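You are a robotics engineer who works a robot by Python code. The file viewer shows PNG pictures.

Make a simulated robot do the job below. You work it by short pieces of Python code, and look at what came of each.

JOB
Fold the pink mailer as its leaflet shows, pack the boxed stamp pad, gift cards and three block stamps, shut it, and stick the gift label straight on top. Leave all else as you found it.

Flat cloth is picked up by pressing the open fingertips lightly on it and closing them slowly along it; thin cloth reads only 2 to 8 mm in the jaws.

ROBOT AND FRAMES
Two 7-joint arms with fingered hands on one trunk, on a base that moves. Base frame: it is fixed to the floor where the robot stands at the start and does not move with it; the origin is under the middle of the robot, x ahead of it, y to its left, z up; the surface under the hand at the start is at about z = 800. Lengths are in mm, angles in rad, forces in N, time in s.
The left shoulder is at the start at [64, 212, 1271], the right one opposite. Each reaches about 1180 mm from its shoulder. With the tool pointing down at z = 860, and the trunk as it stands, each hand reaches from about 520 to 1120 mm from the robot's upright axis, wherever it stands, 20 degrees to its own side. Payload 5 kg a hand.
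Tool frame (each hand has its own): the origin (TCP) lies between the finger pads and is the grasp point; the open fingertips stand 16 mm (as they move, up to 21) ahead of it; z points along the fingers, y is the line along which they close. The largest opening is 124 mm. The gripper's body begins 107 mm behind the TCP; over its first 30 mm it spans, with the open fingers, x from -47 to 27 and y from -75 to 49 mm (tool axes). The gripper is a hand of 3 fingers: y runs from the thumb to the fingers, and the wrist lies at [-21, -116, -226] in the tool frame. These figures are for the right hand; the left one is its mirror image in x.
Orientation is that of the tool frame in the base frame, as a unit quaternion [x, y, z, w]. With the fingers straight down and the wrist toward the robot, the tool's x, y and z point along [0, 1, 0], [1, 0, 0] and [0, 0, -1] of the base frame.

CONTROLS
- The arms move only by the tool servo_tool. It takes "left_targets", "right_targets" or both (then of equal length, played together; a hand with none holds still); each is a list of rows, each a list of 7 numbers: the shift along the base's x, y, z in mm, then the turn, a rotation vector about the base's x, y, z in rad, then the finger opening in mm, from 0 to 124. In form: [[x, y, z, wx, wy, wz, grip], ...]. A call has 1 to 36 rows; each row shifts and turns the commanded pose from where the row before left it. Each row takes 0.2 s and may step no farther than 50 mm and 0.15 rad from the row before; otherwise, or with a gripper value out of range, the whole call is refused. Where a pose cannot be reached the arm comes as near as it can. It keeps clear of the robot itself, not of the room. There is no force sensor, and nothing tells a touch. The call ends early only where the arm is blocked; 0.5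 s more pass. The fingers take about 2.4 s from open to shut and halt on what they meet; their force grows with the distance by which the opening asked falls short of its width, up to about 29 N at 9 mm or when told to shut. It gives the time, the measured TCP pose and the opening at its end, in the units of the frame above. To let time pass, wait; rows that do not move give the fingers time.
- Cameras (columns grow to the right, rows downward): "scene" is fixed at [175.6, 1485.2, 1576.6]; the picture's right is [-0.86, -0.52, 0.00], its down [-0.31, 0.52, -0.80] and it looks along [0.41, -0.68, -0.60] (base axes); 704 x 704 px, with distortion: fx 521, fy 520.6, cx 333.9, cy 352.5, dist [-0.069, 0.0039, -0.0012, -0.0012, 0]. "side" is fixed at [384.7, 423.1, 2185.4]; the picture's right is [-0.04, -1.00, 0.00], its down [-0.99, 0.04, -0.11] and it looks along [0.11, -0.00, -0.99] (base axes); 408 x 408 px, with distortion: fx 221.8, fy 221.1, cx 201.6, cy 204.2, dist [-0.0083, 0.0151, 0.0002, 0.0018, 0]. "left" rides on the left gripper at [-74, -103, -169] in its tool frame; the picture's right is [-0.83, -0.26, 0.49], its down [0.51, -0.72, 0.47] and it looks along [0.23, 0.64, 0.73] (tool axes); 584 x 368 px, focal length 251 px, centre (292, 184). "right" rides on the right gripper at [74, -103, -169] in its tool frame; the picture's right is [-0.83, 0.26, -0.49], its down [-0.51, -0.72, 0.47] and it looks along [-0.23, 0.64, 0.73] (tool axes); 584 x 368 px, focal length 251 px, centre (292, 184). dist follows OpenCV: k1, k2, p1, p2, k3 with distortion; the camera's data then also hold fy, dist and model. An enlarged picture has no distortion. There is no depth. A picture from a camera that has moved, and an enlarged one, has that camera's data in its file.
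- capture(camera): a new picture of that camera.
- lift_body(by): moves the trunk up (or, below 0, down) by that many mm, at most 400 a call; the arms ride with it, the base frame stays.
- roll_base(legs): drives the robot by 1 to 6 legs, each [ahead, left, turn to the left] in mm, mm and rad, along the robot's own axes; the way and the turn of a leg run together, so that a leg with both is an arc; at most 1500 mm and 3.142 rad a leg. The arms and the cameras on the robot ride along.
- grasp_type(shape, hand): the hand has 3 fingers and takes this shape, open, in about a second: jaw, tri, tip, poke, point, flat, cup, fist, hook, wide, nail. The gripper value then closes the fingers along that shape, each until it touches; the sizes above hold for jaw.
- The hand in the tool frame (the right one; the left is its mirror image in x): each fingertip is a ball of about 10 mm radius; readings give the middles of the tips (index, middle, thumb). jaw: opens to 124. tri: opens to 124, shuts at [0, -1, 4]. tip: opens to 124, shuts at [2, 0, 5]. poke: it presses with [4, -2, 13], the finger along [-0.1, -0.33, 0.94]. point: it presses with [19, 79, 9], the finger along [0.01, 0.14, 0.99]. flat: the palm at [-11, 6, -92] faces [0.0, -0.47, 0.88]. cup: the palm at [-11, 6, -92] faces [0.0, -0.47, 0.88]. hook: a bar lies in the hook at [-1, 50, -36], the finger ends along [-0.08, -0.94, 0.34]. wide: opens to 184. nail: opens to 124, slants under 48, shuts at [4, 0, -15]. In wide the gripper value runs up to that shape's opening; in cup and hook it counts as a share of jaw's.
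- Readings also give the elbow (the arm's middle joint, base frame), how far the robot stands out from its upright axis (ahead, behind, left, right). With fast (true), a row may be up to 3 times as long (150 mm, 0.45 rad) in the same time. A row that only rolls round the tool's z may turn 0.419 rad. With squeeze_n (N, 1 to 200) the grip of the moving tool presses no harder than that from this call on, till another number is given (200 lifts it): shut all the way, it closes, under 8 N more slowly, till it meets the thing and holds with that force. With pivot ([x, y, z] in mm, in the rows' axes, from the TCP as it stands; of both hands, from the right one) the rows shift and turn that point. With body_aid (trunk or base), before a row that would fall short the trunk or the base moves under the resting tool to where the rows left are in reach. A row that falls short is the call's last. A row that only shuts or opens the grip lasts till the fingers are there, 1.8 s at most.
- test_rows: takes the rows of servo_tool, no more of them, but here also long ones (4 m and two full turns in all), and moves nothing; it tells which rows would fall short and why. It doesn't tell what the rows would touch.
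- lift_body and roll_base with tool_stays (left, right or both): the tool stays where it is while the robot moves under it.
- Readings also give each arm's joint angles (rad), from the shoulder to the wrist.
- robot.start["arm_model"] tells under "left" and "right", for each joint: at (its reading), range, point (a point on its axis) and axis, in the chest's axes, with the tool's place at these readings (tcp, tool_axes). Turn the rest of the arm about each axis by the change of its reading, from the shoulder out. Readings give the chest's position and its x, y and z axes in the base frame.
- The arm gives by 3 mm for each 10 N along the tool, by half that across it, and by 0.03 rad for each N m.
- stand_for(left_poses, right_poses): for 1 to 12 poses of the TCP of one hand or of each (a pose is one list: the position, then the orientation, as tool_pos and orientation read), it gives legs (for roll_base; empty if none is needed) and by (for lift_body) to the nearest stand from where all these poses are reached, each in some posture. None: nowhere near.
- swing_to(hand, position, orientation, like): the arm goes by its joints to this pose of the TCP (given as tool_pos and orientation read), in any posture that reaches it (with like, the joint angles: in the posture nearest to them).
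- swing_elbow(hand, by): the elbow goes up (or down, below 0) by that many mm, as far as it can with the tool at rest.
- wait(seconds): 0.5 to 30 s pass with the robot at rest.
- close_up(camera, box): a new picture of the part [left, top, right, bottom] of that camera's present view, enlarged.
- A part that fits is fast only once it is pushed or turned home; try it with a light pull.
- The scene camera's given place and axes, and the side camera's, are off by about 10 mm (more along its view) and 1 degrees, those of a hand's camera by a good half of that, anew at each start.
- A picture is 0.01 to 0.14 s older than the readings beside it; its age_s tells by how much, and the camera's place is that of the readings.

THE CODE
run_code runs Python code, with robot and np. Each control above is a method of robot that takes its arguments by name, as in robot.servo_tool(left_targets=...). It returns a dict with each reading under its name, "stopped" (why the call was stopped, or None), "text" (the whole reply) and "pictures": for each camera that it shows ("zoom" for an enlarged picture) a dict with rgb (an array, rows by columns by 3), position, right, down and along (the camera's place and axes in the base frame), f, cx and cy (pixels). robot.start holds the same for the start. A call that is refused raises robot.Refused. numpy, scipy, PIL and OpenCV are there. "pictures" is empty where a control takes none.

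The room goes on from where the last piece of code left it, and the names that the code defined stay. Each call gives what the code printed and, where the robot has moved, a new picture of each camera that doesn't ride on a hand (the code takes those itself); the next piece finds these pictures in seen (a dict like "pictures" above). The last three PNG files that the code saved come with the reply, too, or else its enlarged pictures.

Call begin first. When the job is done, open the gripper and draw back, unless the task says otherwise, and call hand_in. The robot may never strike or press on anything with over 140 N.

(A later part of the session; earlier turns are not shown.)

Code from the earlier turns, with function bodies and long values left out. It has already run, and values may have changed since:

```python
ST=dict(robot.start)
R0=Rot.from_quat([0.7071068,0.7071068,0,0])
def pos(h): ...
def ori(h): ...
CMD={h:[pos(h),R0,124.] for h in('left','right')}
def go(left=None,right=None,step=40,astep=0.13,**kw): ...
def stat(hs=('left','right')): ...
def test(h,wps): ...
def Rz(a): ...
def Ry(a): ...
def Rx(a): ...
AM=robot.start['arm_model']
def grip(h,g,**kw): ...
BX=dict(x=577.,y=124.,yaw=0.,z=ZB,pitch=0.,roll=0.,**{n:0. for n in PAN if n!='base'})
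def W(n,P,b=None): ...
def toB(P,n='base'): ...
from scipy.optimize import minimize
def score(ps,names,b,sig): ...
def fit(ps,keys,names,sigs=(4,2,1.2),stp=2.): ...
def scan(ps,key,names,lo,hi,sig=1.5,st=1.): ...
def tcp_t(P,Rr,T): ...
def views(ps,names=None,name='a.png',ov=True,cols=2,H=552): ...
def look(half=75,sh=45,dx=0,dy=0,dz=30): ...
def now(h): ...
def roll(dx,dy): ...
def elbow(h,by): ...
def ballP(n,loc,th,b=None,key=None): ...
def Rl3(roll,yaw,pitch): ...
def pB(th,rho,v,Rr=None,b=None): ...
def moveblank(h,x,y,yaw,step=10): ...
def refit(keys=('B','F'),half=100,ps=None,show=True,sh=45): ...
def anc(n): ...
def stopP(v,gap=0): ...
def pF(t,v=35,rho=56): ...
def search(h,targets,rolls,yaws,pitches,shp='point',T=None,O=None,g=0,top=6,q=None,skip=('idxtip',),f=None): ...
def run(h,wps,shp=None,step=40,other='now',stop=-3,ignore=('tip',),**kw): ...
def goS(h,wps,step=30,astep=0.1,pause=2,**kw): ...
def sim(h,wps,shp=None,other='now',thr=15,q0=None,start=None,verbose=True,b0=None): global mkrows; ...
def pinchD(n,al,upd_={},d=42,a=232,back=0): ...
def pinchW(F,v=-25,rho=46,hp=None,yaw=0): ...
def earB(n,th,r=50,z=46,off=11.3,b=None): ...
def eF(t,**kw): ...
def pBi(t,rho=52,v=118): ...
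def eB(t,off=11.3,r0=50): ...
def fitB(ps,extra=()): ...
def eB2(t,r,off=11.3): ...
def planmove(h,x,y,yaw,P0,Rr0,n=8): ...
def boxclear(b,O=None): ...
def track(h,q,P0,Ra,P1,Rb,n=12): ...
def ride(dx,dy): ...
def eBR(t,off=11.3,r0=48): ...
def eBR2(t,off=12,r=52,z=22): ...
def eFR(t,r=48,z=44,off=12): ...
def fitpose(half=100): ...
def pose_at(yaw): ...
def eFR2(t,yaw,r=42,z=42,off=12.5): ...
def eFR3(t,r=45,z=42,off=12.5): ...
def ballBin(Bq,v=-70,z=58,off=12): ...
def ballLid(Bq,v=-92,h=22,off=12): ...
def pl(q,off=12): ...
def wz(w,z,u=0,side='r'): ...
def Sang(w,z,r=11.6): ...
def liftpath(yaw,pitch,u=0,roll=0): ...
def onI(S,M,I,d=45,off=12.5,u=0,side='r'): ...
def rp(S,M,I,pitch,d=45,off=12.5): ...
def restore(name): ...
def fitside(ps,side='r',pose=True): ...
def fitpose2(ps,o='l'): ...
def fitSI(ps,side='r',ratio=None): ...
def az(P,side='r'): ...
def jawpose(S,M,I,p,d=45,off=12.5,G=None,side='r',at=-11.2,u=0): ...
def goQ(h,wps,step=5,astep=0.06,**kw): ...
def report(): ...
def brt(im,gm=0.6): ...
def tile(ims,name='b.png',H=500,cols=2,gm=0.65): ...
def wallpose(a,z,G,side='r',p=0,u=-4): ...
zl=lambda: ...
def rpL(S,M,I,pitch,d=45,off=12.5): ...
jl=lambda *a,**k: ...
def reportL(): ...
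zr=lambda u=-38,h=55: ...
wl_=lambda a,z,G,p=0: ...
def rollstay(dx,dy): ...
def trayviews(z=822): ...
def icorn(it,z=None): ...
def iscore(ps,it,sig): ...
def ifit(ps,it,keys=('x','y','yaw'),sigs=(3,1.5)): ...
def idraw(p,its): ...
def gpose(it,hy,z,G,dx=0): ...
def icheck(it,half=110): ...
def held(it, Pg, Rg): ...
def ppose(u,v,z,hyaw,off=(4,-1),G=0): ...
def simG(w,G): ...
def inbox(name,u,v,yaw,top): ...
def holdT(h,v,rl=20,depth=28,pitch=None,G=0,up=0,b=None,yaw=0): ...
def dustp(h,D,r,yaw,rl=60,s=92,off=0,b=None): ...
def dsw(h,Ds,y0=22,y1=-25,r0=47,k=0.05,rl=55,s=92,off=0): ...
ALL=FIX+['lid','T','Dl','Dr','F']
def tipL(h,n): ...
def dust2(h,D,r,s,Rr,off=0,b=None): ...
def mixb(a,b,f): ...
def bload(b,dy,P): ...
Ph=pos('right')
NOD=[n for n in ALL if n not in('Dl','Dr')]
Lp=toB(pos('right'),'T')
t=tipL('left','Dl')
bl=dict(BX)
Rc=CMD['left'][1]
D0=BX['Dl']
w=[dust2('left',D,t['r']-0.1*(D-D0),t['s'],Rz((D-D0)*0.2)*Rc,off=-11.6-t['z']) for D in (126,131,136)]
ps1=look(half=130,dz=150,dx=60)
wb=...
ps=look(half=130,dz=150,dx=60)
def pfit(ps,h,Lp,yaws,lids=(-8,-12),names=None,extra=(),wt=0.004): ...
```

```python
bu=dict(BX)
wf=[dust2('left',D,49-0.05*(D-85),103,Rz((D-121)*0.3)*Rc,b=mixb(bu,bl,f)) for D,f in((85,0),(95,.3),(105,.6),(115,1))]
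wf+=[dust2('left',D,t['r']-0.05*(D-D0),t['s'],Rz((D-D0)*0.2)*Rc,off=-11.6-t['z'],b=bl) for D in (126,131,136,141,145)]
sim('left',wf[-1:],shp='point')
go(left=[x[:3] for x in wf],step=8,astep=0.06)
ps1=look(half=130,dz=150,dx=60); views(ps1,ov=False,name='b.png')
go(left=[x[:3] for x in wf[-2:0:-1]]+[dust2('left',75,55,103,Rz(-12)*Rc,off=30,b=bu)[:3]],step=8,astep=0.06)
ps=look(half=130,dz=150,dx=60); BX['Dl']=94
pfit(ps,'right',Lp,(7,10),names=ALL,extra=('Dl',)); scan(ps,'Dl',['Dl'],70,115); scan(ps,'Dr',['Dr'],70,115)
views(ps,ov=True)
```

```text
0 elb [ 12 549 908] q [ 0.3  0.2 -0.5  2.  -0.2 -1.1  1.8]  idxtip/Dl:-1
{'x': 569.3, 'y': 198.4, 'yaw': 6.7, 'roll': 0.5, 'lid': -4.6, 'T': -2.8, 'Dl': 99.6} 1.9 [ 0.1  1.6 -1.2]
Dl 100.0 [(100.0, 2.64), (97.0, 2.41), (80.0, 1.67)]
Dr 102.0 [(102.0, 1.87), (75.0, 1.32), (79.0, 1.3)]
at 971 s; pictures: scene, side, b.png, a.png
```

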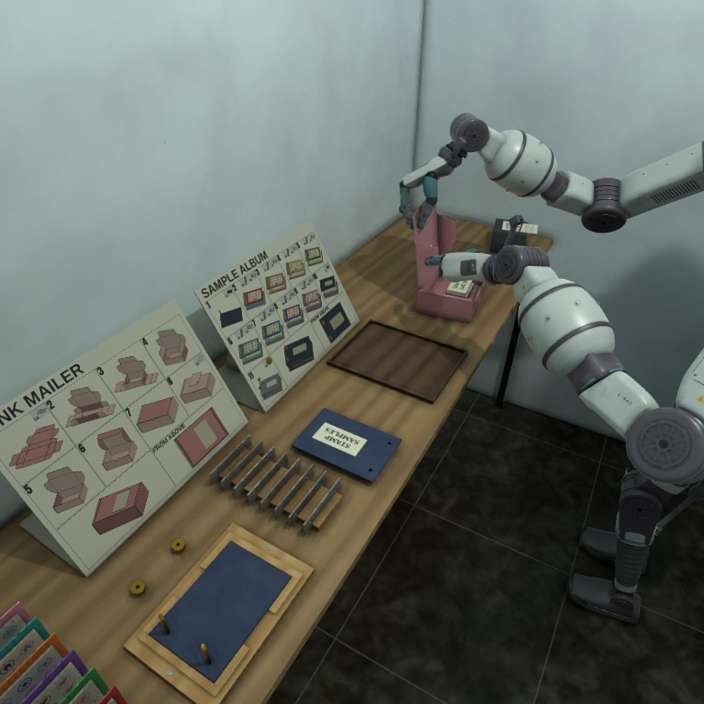

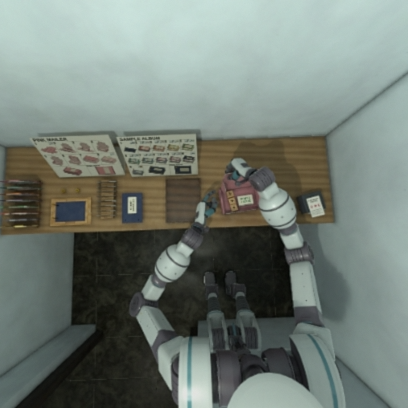

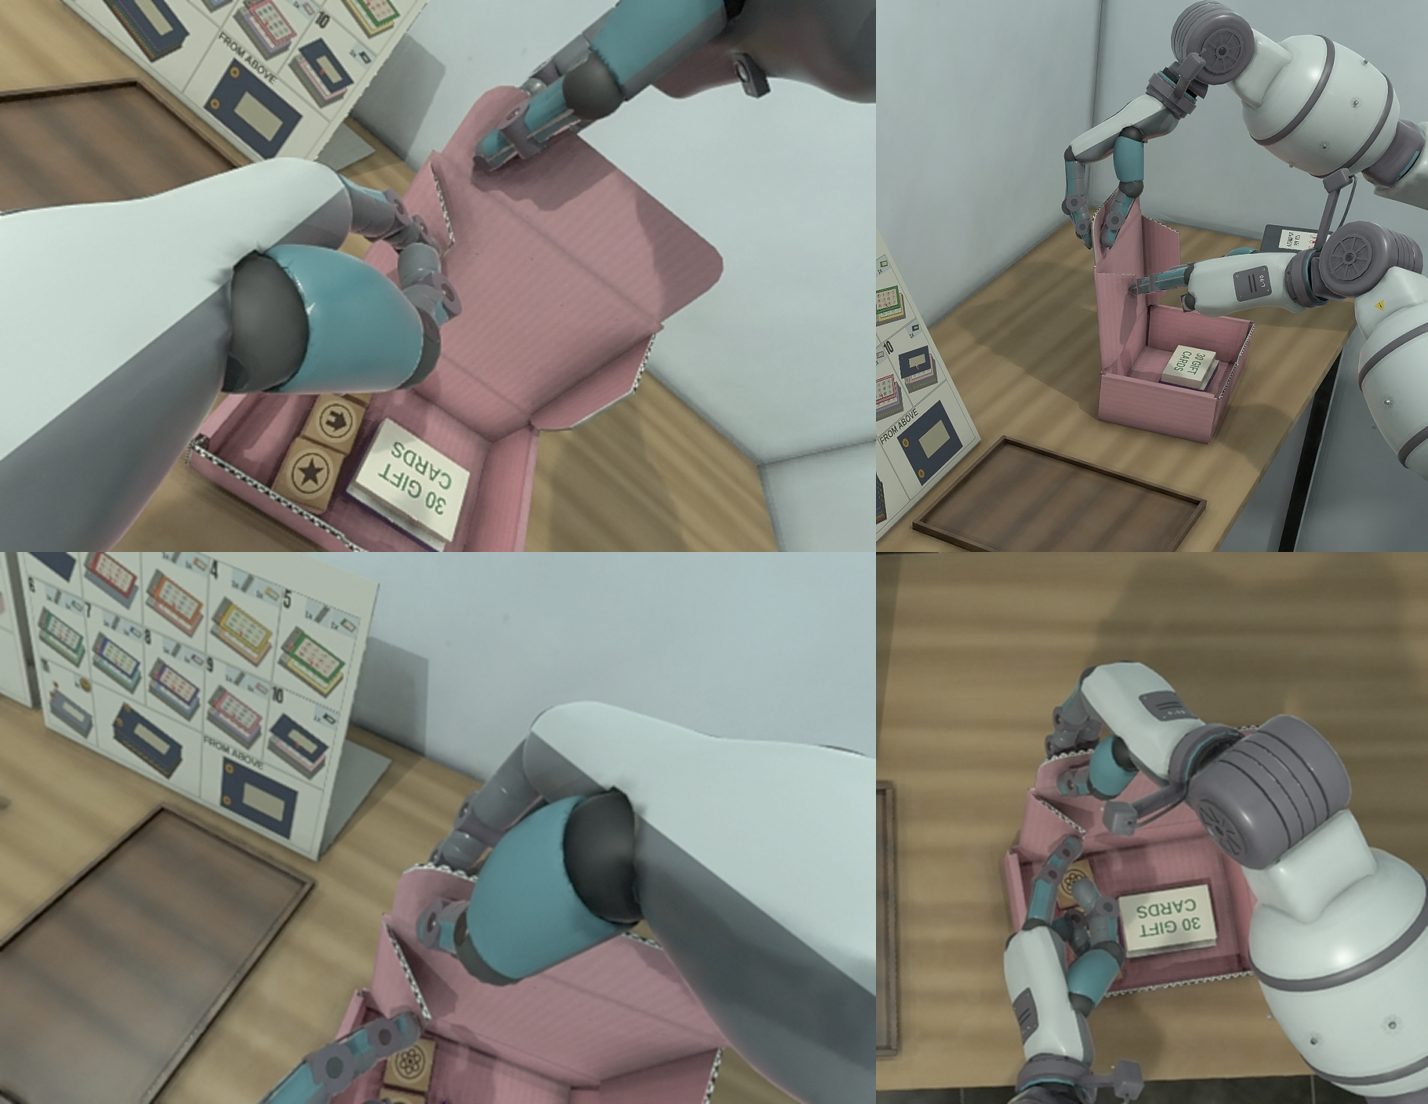

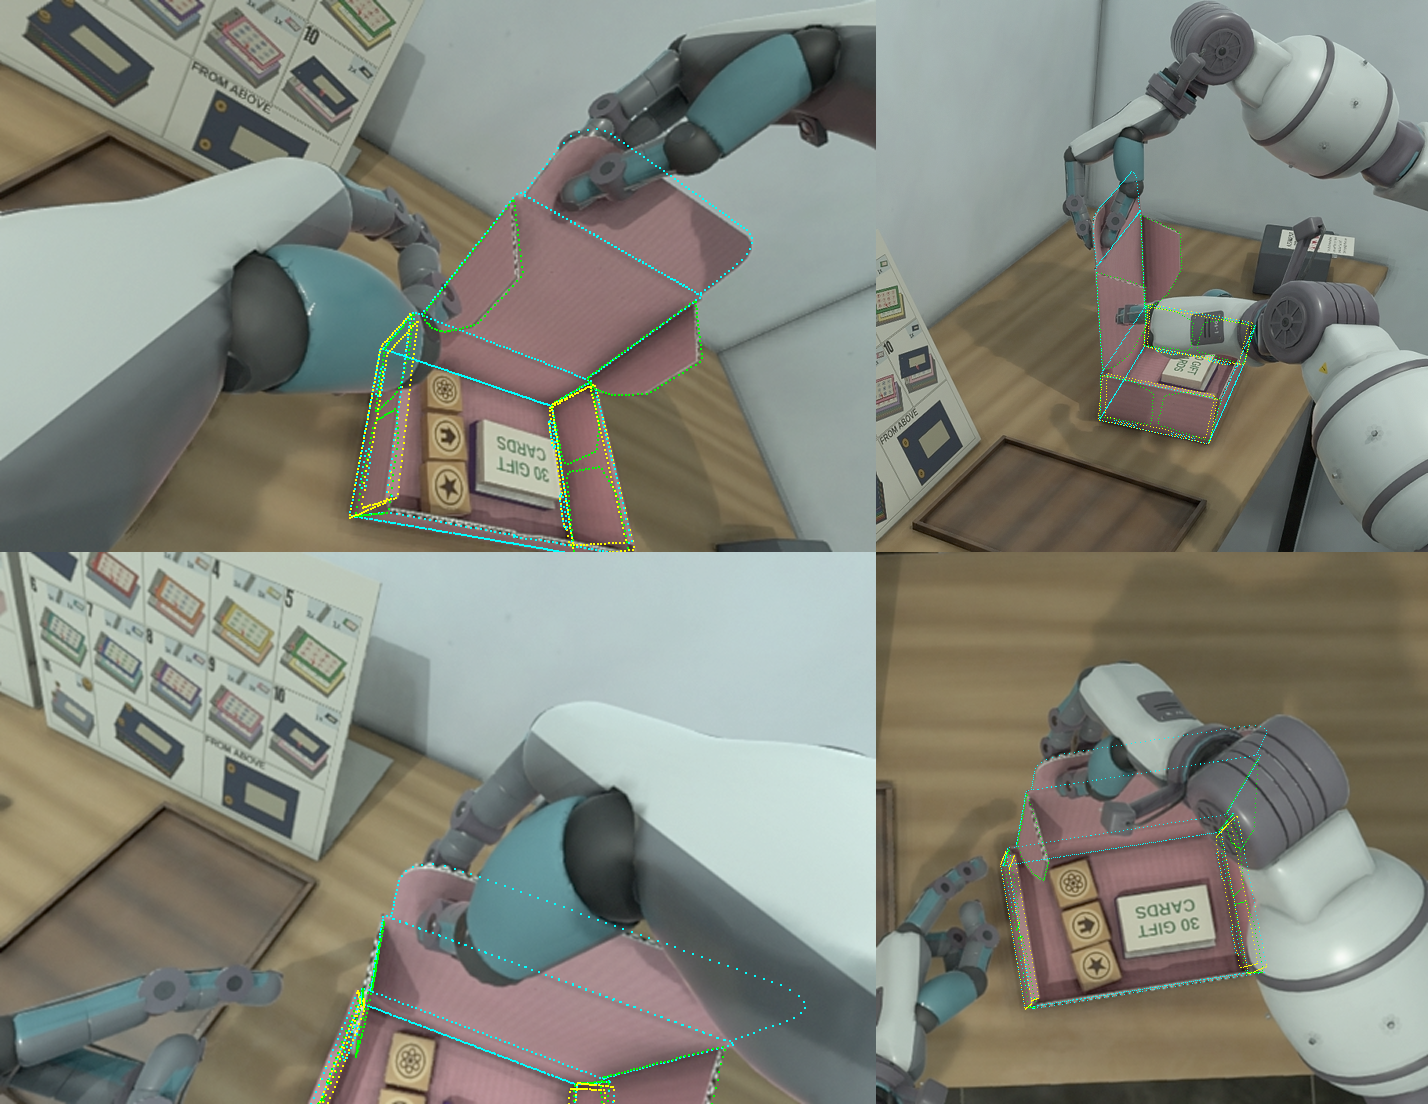

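```python
P,Rr,g_=CMD['left']
go(left=[(P+[-10,70,10],Rr,0)],step=25)
def Tp(lam,T,lead,r=34,v=0,b=None,dz=0,G=0,rl=0):
    b=b or BX; u={'lid':90-lam-b['B'],'T':T}; bb={**b,**u}
    return (W('T',[286+r,v,-0.8],bb)+[0,0,dz],Rz(b['yaw'])*Ry(lam-T-lead)*Rx(rl)*R0,G,u)
lam0=90-BX['B']-BX['lid']; print(lam0, AM['right']['range'])
BX['roll']=0
w=[Tp(lam0,-2,2,r=30,v=70,G=30,rl=20),Tp(lam0,-2,2,G=30),Tp(lam0,-2,2)]+[Tp(lam0+T*0.14,T,ld) for T,ld in((10,18),(30,20),(50,15),(70,8),(90,0),(105,-5))]
r_=sim('right',w,shp='jaw')
print(test('right',[x[:3] for x in w]))
```

```text
8.53387353814686 [[-1.15192, 2.96706], [-0.40143, 2.56563], [-2.56563, 2.56563], [0.03491, 2.51327], [-2.86234, 2.86234], [-2.00713, 2.00713], [-3.00197, 3.00197]]
0 elb [ 255  -37 1070] q [ 1.   0.3 -0.6  1.5  0.7 -1.5  0.6]  idxtip/T:12 midtip/T:13 thtip/T:13 idx/T:14
1 elb [ 275  -67 1109] q [ 1.1  0.3 -0.7  1.5  0.6 -1.6  0.5]  idxtip/T:13 midtip/T:13 thtip/T:13 idx/T:14
2 elb [ 275  -67 1109] q [ 1.1  0.3 -0.7  1.5  0.6 -1.6  0.5]  midtip/T:-3 idxtip/T:-3 thtip/T:-2 idx/T:1 th/T:4 mid/T:10
3 elb [ 204 -116 1052] q [ 0.9  0.4 -0.7  1.8  0.2 -1.3  0.7]  thtip/T:-3 idx/T:-3 midtip/T:-2 idxtip/T:-2 th/T:5 mid/T:7
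4 elb [ 142 -127 1008] q [ 0.7  0.5 -0.7  1.9 -0.1 -1.   0.8]  idx/T:-4 thtip/T:-3 idxtip/T:-3 midtip/T:-2 mid/T:7 th/T:10
5 elb [  96 -110  973] q [ 0.6  0.4 -0.6  1.9 -0.4 -0.7  1. ]  thtip/T:-3 idx/T:-3 idxtip/T:-2 midtip/T:-2 mid/T:7 th/T:9
6 elb [ 51 -66 937] q [ 0.4  0.3 -0.5  1.8 -0.8 -0.5  1.1]  thtip/T:-3 idxtip/T:-2 midtip/T:-2 idx/T:-1 th/T:7 mid/T:9
7 elb [ -6  74 901] q [ 0.3  0.  -0.2  1.7 -1.4 -0.1  1.4]  idxtip/T:-3 midtip/T:-3 thtip/T:-2 idx/T:0 th/T:4 mid/T:10
8 elb [-12 194 916] q [ 0.3 -0.3  0.1  1.6 -0.9  0.3  0.7]  idxtip/T:-3 midtip/T:-3 thtip/T:-2 th/T:2 idx/T:2 mid/T:11
every row is in reach
right fingertips at the last pose, as now bent (base frame): [[677.0, 222.0, 1014.0], [680.0, 198.0, 1014.0], [673.0, 212.0, 998.0]]
at 972 s; pictures: scene, side
```

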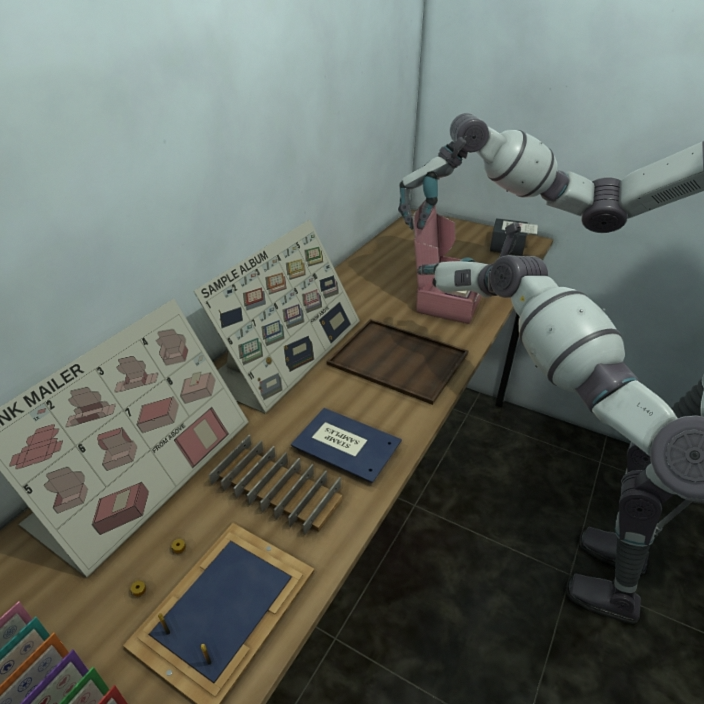

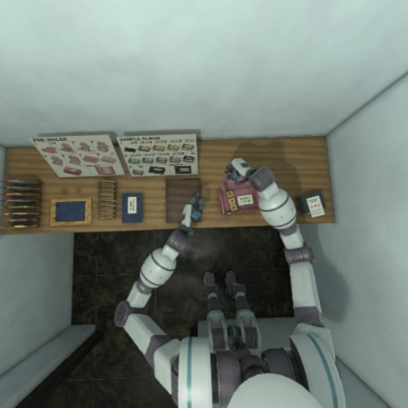

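```python
grip('right',34)
ps=look(half=130,dz=150,dx=60)
fit(ps,['x','y','yaw','lid','T'],ALL,sigs=(3,2,1.2))
lam0=90-BX['B']-BX['lid']; T0=BX['T']; print(lam0,T0)
goS('right',[Tp(lam0,T0,2,G=34)[:3]],step=15,astep=0.07)
ps=look(half=130,dz=150,dx=60)
fit(ps,['x','y','yaw','lid','T'],ALL,sigs=(3,2,1.2))
views(ps,ov=True)
print(toB(pos('right'),'T'))
```

```text
{'x': np.float64(571.9), 'y': np.float64(198.6), 'yaw': np.float64(7.4), 'lid': np.float64(-3.6), 'T': np.float64(-5.5)} score 1.829
7.520918327562864 -5.4723757408285
{'x': np.float64(572.1), 'y': np.float64(199.4), 'yaw': np.float64(6.2), 'lid': np.float64(-4.0), 'T': np.float64(-2.5)} score 2.003
[ 3.21598571e+02 -2.52291783e-01 -2.66872007e+00]
at 975 s; pictures: scene, side, a.png
```

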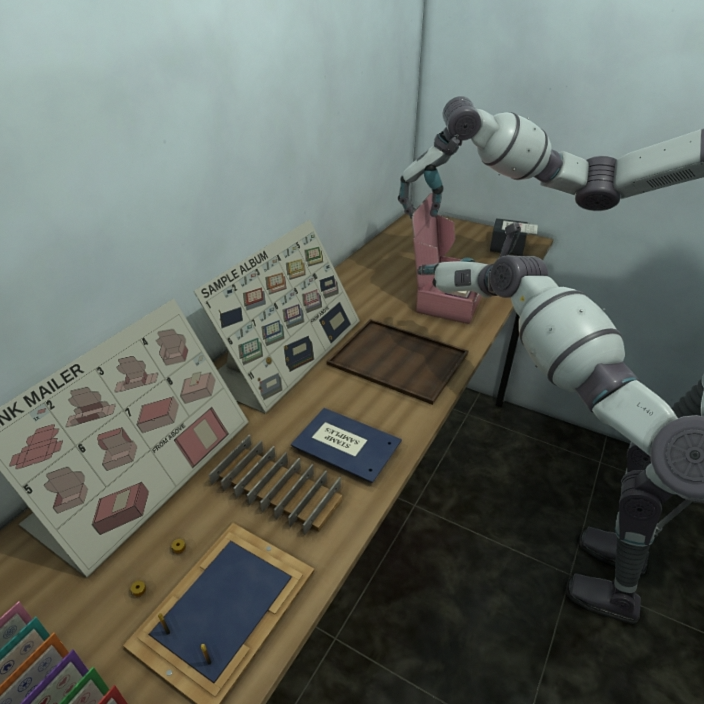

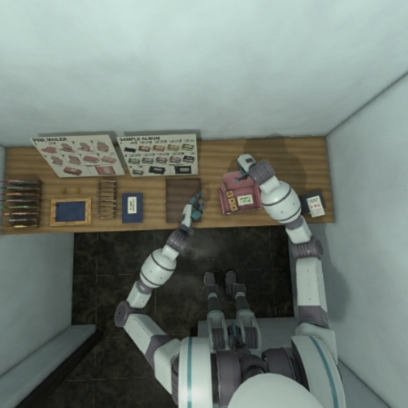

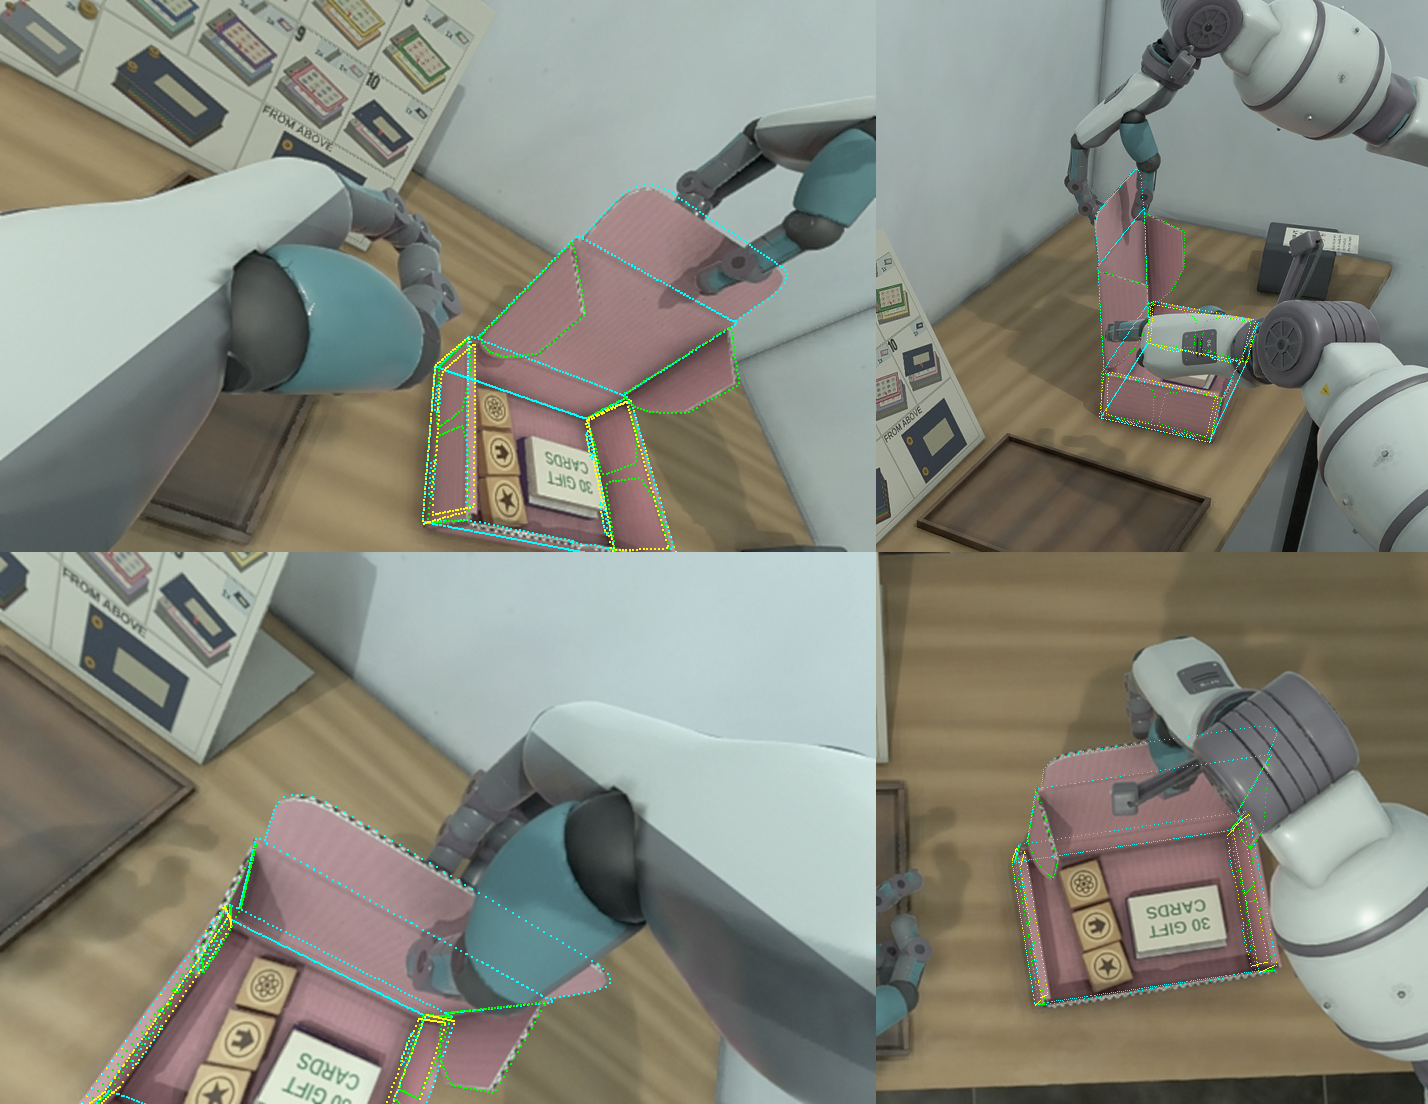

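```python
grip('right',0,squeeze_n=200)
PT=np.array([0,0,4.5])
Lq=toB(CMD['right'][0]+CMD['right'][1].apply(PT),'T'); rq=Lq[0]-286; print(Lq)
def Tq(lam,T,lead,dz=0,r=None,b=None,G=0):
    b=b or BX; r=rq if r is None else r; u={'lid':90-lam-b['B'],'T':T}; bb={**b,**u}; Rr=Rz(b['yaw'])*Ry(lam-T-lead)*R0
    return (tcp_t(W('T',[286+r,0,-0.8],bb)+[0,0,dz],Rr,PT),Rr,G,u)
lam0=90-BX['B']-BX['lid']; b0=dict(BX)
w=[Tq(lam0+max(T,0)*0.14,T,ld,dz) for T,ld,dz in((0,8,-0.5),(4,14,-1),(10,20,-1.5),(18,22,-2),(26,22,-2),(35,21,-2))]
go(right=[x[:3] for x in w],step=6,astep=0.05)
stat()
ps=look(half=130,dz=150,dx=60); BX.update(w[-1][3])
fit(ps,['x','y','yaw','B','lid','T'],ALL,sigs=(5,3,2,1.2))
views(ps,ov=True)
print(toB(pos('right')+ori('right').apply(PT),'T'))
```

```text
[315.33286351   1.55965167  -1.02814627]
left t 982.2 pos [508.  403.  983.2] err [-1.8  0.1 -1.2] aerr [ 0.004 -0.005 -0.001] gap 119.0 q [0.316, 0.747, -0.44, 2.1, 0.545, -0.791, 1.599]
right t 982.2 pos [ 670.8  210.2 1042.1] err [2.4 0.4 2.4] aerr [-0.007  0.007  0.004] gap 0.0 q [0.642, 0.459, -0.67, 1.887, -0.26, -0.867, 0.878]
{'x': np.float64(578.2), 'y': np.float64(197.9), 'yaw': np.float64(6.4), 'B': np.float64(90.2), 'lid': np.float64(-13.4), 'T': np.float64(37.5)} score 2.013
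[315.39741893   1.90210235  -2.63622644]
at 982 s; pictures: scene, side, a.png
```

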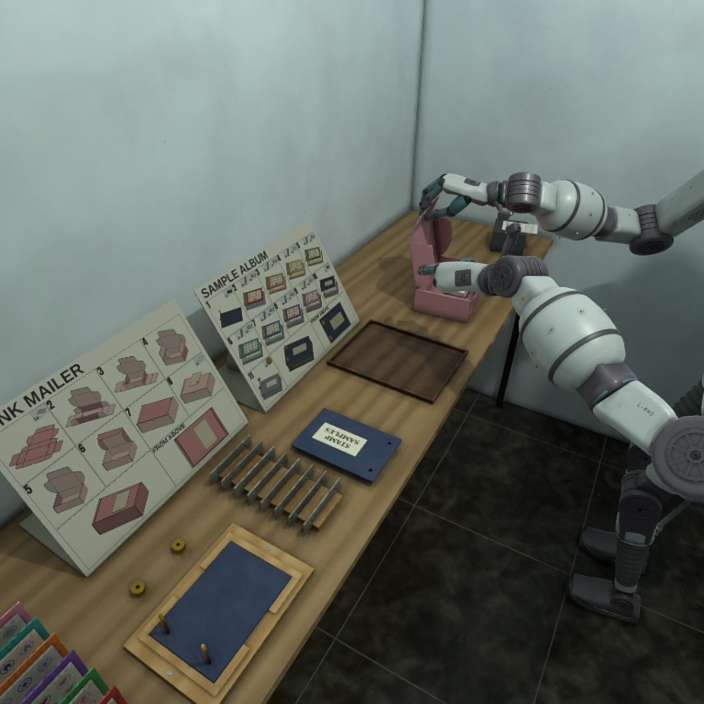

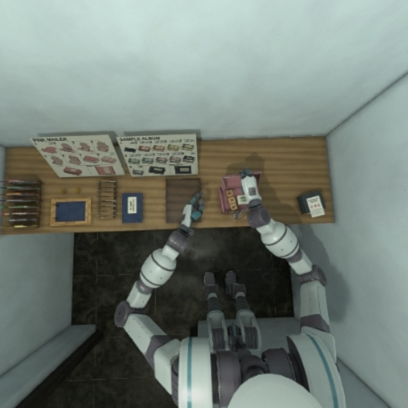

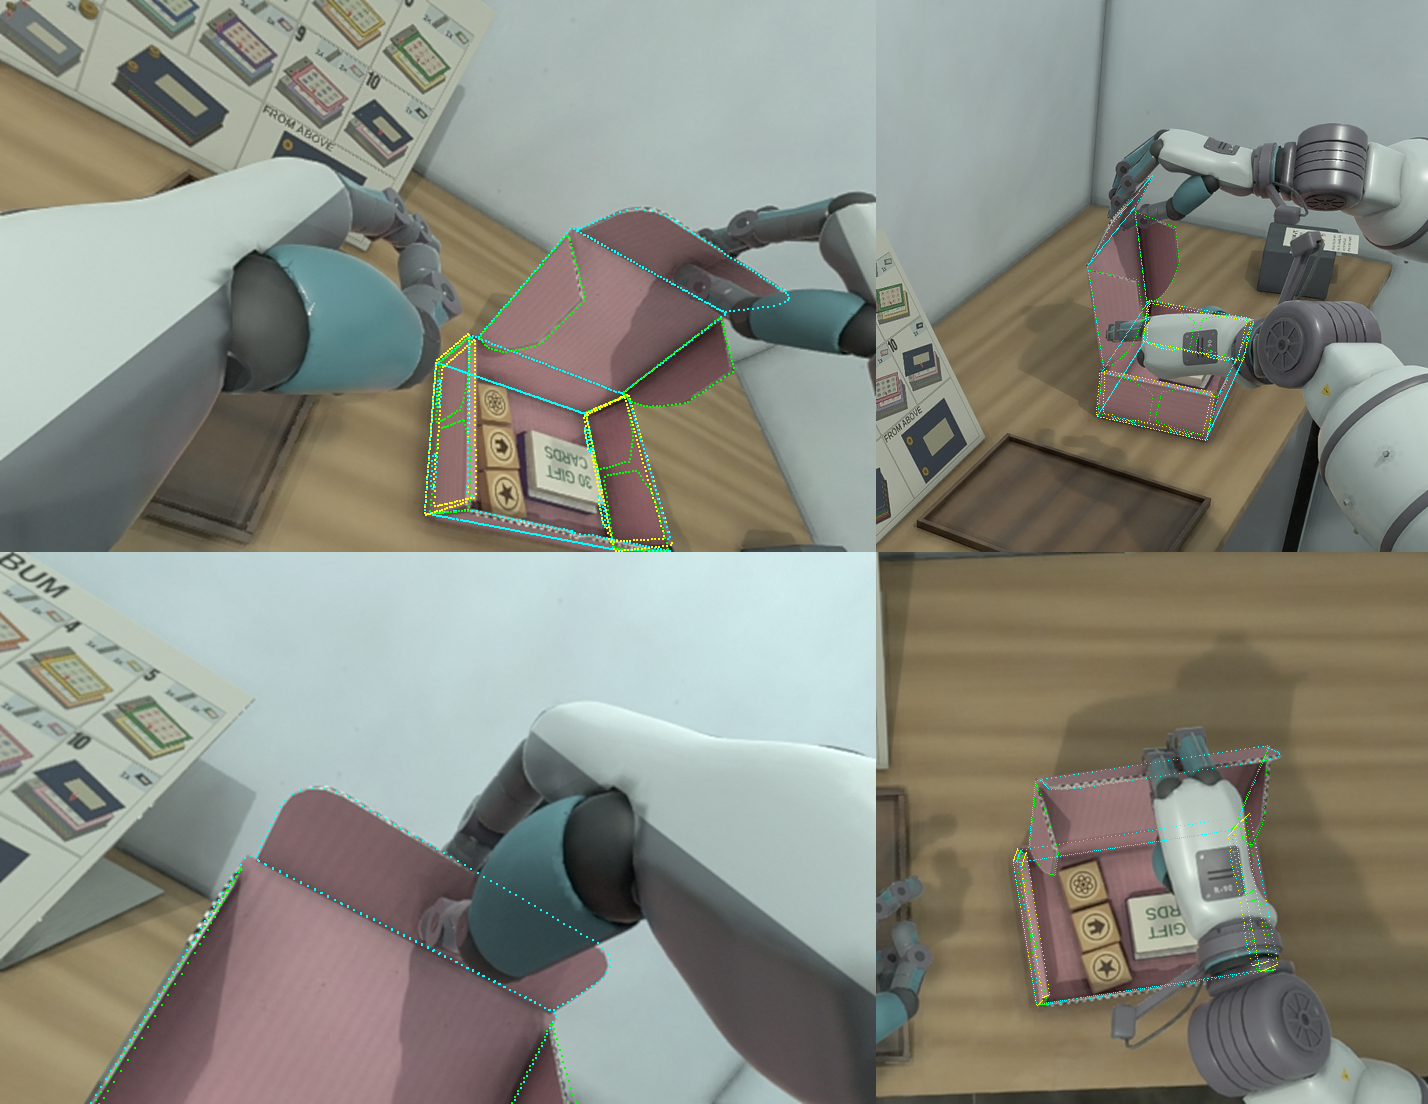

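```python
BX['B']=90; lam=90-BX['B']-BX['lid']; print(lam)
cur=CMD['right'][0]+CMD['right'][1].apply(PT); off=cur-W('T',[286+rq,0,-0.8]); print(off)
def Tq2(lam,T,lead,dz=0):
    x=Tq(lam,T,lead,dz); return (x[0]+[off[0],off[1],0],)+x[1:]
w=[Tq2(13.4+(T-37)*0.16,T,ld,-2) for T,ld in((44,18),(52,15),(60,12),(69,9),(78,5))]
sim('right',w,shp='jaw')
go(right=[x[:3] for x in w],step=6,astep=0.05)
stat(); print(ST['right_elbow'])
ps=look(half=130,dz=150,dx=60); BX.update(w[-1][3])
fit(ps,['x','y','yaw','lid','T'],ALL,sigs=(5,3,2,1.2))
views(ps,ov=True)
print(toB(pos('right')+ori('right').apply(PT),'T'))
```

```text
13.377325627735601
[-1.95528347  1.60896165 -1.47547081]
0 elb [ 104 -115  980] q [ 0.6  0.4 -0.6  1.9 -0.4 -0.8  0.9]  idx/T:-7 idxtip/T:-6 midtip/T:-6 thtip/T:1 mid/T:4 th/T:14
1 elb [  90 -106  968] q [ 0.5  0.4 -0.6  1.9 -0.5 -0.7  1. ]  idx/T:-6 idxtip/T:-6 midtip/T:-6 thtip/T:1 mid/T:4 th/T:13
2 elb [ 74 -92 956] q [ 0.5  0.4 -0.6  1.8 -0.6 -0.6  1. ]  idxtip/T:-6 midtip/T:-6 idx/T:-5 thtip/T:1 mid/T:5 th/T:12
3 elb [ 54 -67 939] q [ 0.4  0.3 -0.5  1.8 -0.8 -0.5  1.1]  midtip/T:-6 idxtip/T:-6 idx/T:-4 thtip/T:1 mid/T:6 th/T:10
4 elb [ 36 -38 925] q [ 0.4  0.3 -0.4  1.8 -1.  -0.4  1.2]  idxtip/T:-5 midtip/T:-5 idx/T:-3 thtip/T:1 mid/T:6 th/T:9
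left t 984.7 pos [508.1 402.5 984.5] err [-1.7 -0.4  0.1] aerr [ 0.004 -0.005 -0.001] gap 119.0 q [0.318, 0.747, -0.44, 2.101, 0.545, -0.791, 1.599]
right t 984.7 pos [ 672.1  210.  1027.1] err [ 2.  -0.   4.8] aerr [-0.004 -0.007  0.003] gap 0.0 q [0.407, 0.262, -0.452, 1.777, -0.96, -0.401, 1.215]
[41.3, -39.6, 925.8]
{'x': np.float64(583.8), 'y': np.float64(198.0), 'yaw': np.float64(7.0), 'lid': np.float64(-18.8), 'T': np.float64(75.2)} score 2.021
[ 3.18547610e+02  1.03428522e+00 -7.18510744e-02]
at 985 s; pictures: scene, side, a.png
```

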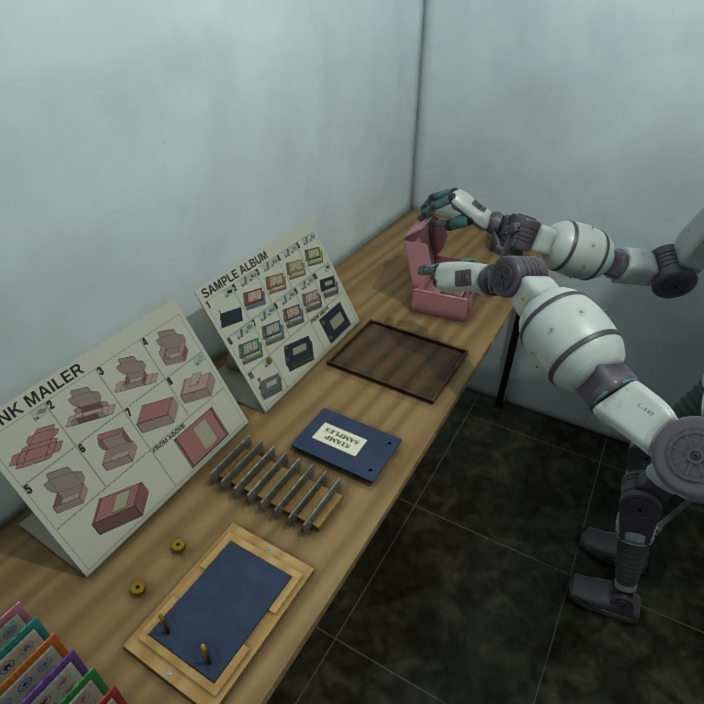

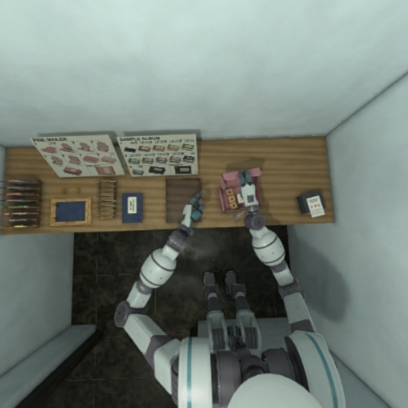

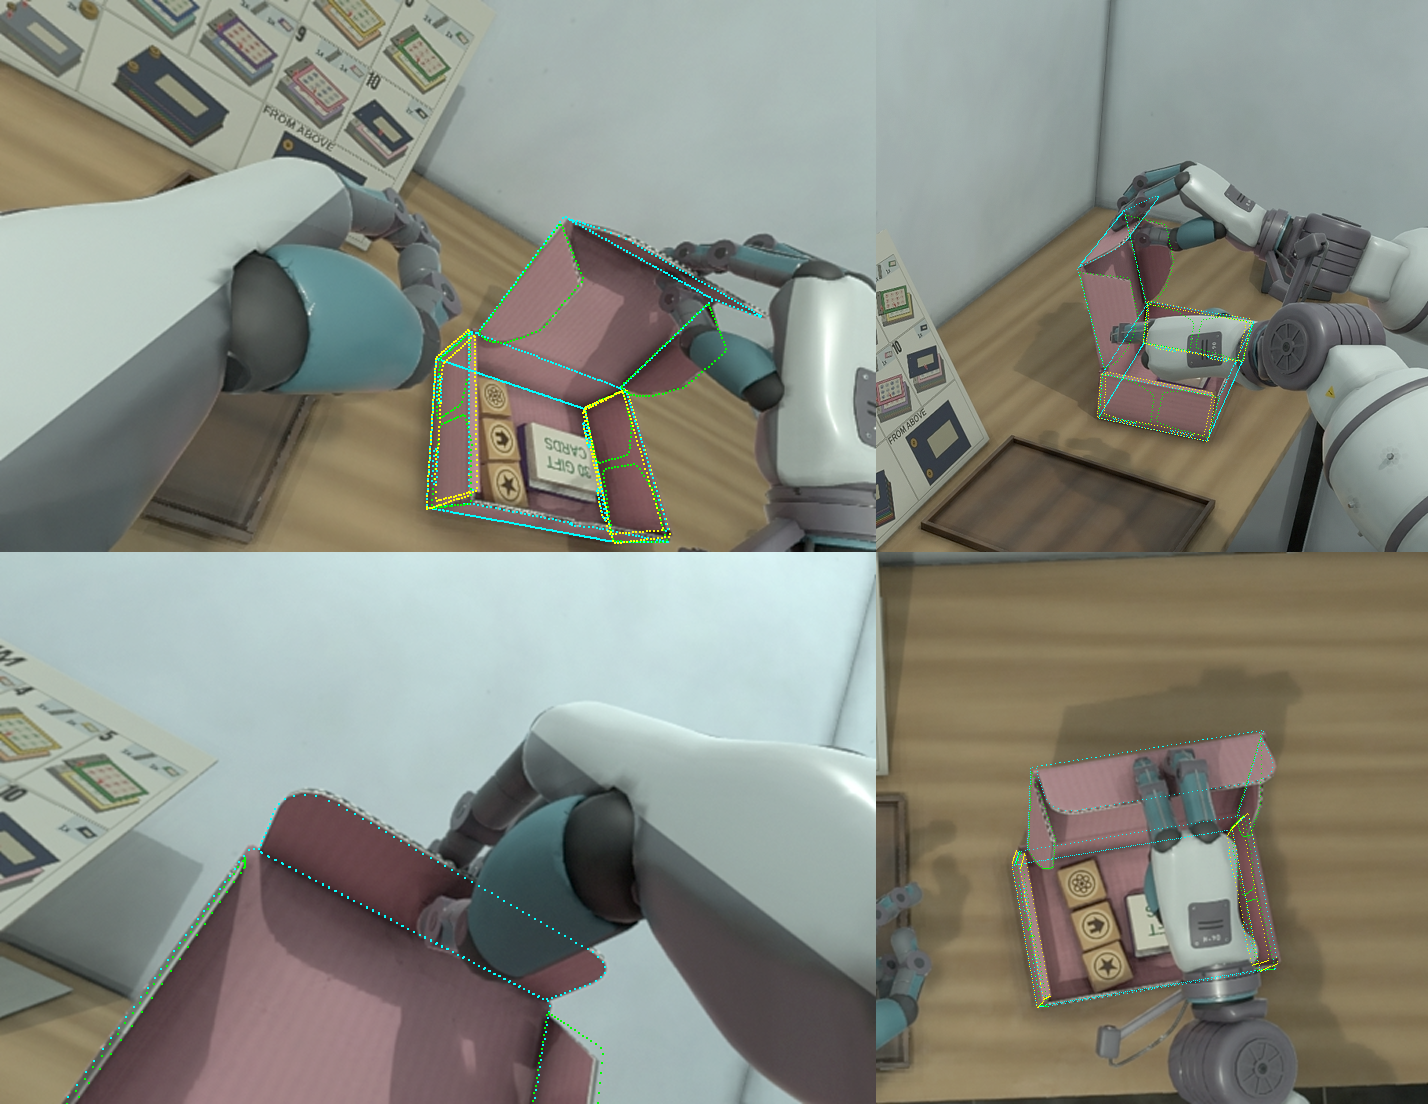

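```python
rq=31.5
cur=CMD['right'][0]+CMD['right'][1].apply(PT); off=cur-W('T',[286+rq,0,-0.8]); print(off)
def Tq3(lam,T,lead):
    x=Tq(lam,T,lead,0); return (x[0]+off,)+x[1:]
w=[Tq3(18.8+(T-75)*0.12,T,ld) for T,ld in((81,6),(87,4),(93,2),(99,0),(105,-2))]
sim('right',w,shp='jaw',thr=30)
print(test('right',[x[:3] for x in w]))
```

```text
[-3.38392509  0.88313528 -4.87421937]
0 elb [ 11  19 908] q [ 0.3  0.1 -0.3  1.7 -1.3 -0.2  1.4]  midtip/T:-9 idxtip/T:-9 idx/T:-6 mid/T:3 thtip/T:4 th/T:12 idxtip/lid:22 midtip/lid:22 thtip/lid:24
1 elb [ 32 -44 925] q [ 0.4  0.3 -0.5  1.7 -1.6 -0.4  1.8]  idxtip/T:-9 midtip/T:-9 idx/T:-5 thtip/T:4 mid/T:4 th/T:11 idxtip/lid:23 midtip/lid:23 thtip/lid:24
2 elb [ 38 -51 928] q [ 0.4  0.3 -0.5  1.7 -1.7 -0.4  2. ]  idxtip/T:-8 midtip/T:-8 idx/T:-5 thtip/T:4 mid/T:5 th/T:10 idxtip/lid:23 midtip/lid:23 thtip/lid:24
3 elb [ 48 -64 936] q [ 0.4  0.3 -0.6  1.6 -1.9 -0.5  2.2]  idxtip/T:-8 midtip/T:-8 idx/T:-4 thtip/T:4 mid/T:5 th/T:9 thtip/lid:23 idxtip/lid:23 midtip/lid:23
4 elb [ 59 -72 942] q [ 0.5  0.3 -0.6  1.6 -2.  -0.6  2.3]  idxtip/T:-8 midtip/T:-8 idx/T:-3 thtip/T:3 mid/T:6 th/T:8 thtip/lid:21 idxtip/lid:23 midtip/lid:23
every row is in reach
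right fingertips at the last pose, as now bent (base frame): [[681.0, 221.0, 1012.0], [684.0, 195.0, 1013.0], [676.0, 210.0, 996.0]]
at 985 s; pictures: scene, side
```

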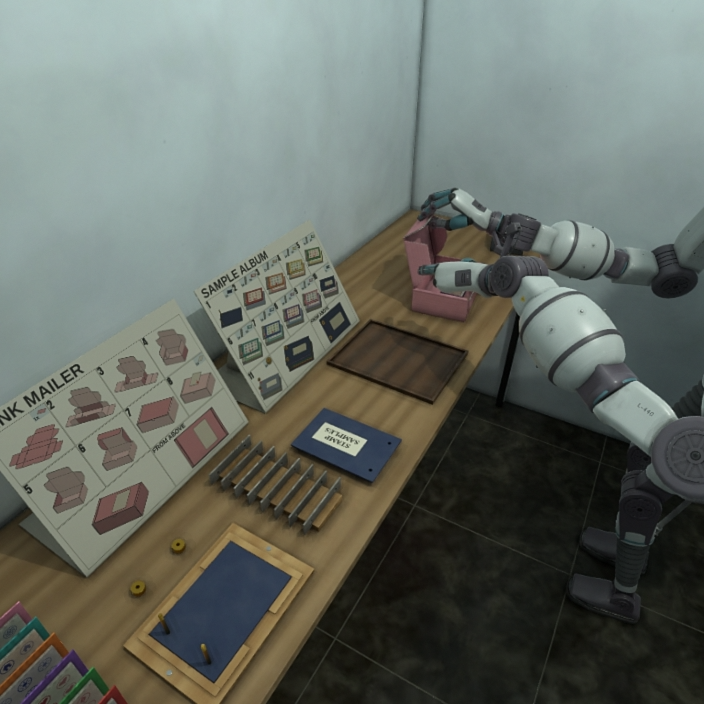

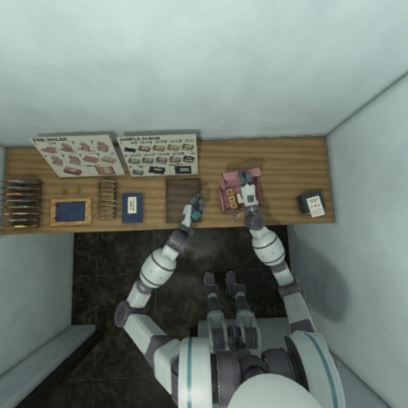

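```python
go(right=[x[:3] for x in w],step=4,astep=0.03)
stat(); print(ST['right_elbow'])
ps=look(half=130,dz=150,dx=60); BX.update(w[-1][3])
fit(ps,['x','y','yaw','B','lid','T'],ALL,sigs=(5,3,2,1.2))
views(ps,ov=True)
print(toB(pos('right')+ori('right').apply(PT),'T'))
```

```text
left t 987.2 pos [508.3 402.4 984.7] err [-1.5 -0.5  0.3] aerr [ 0.004 -0.005 -0.001] gap 119.0 q [0.318, 0.747, -0.44, 2.101, 0.545, -0.791, 1.599]
right t 987.2 pos [ 673.1  211.3 1010.9] err [0.3 1.  6.4] aerr [-0.003 -0.012  0.006] gap 0.0 q [0.459, 0.335, -0.618, 1.562, -1.981, -0.614, 2.293]
[59.3, -68.9, 937.5]
{'x': np.float64(589.0), 'y': np.float64(196.5), 'yaw': np.float64(8.5), 'B': np.float64(90.2), 'lid': np.float64(-19.9), 'T': np.float64(106.1)} score 2.085
[318.57656374   2.10911696  -1.919608  ]
at 987 s; pictures: scene, side, a.png
```

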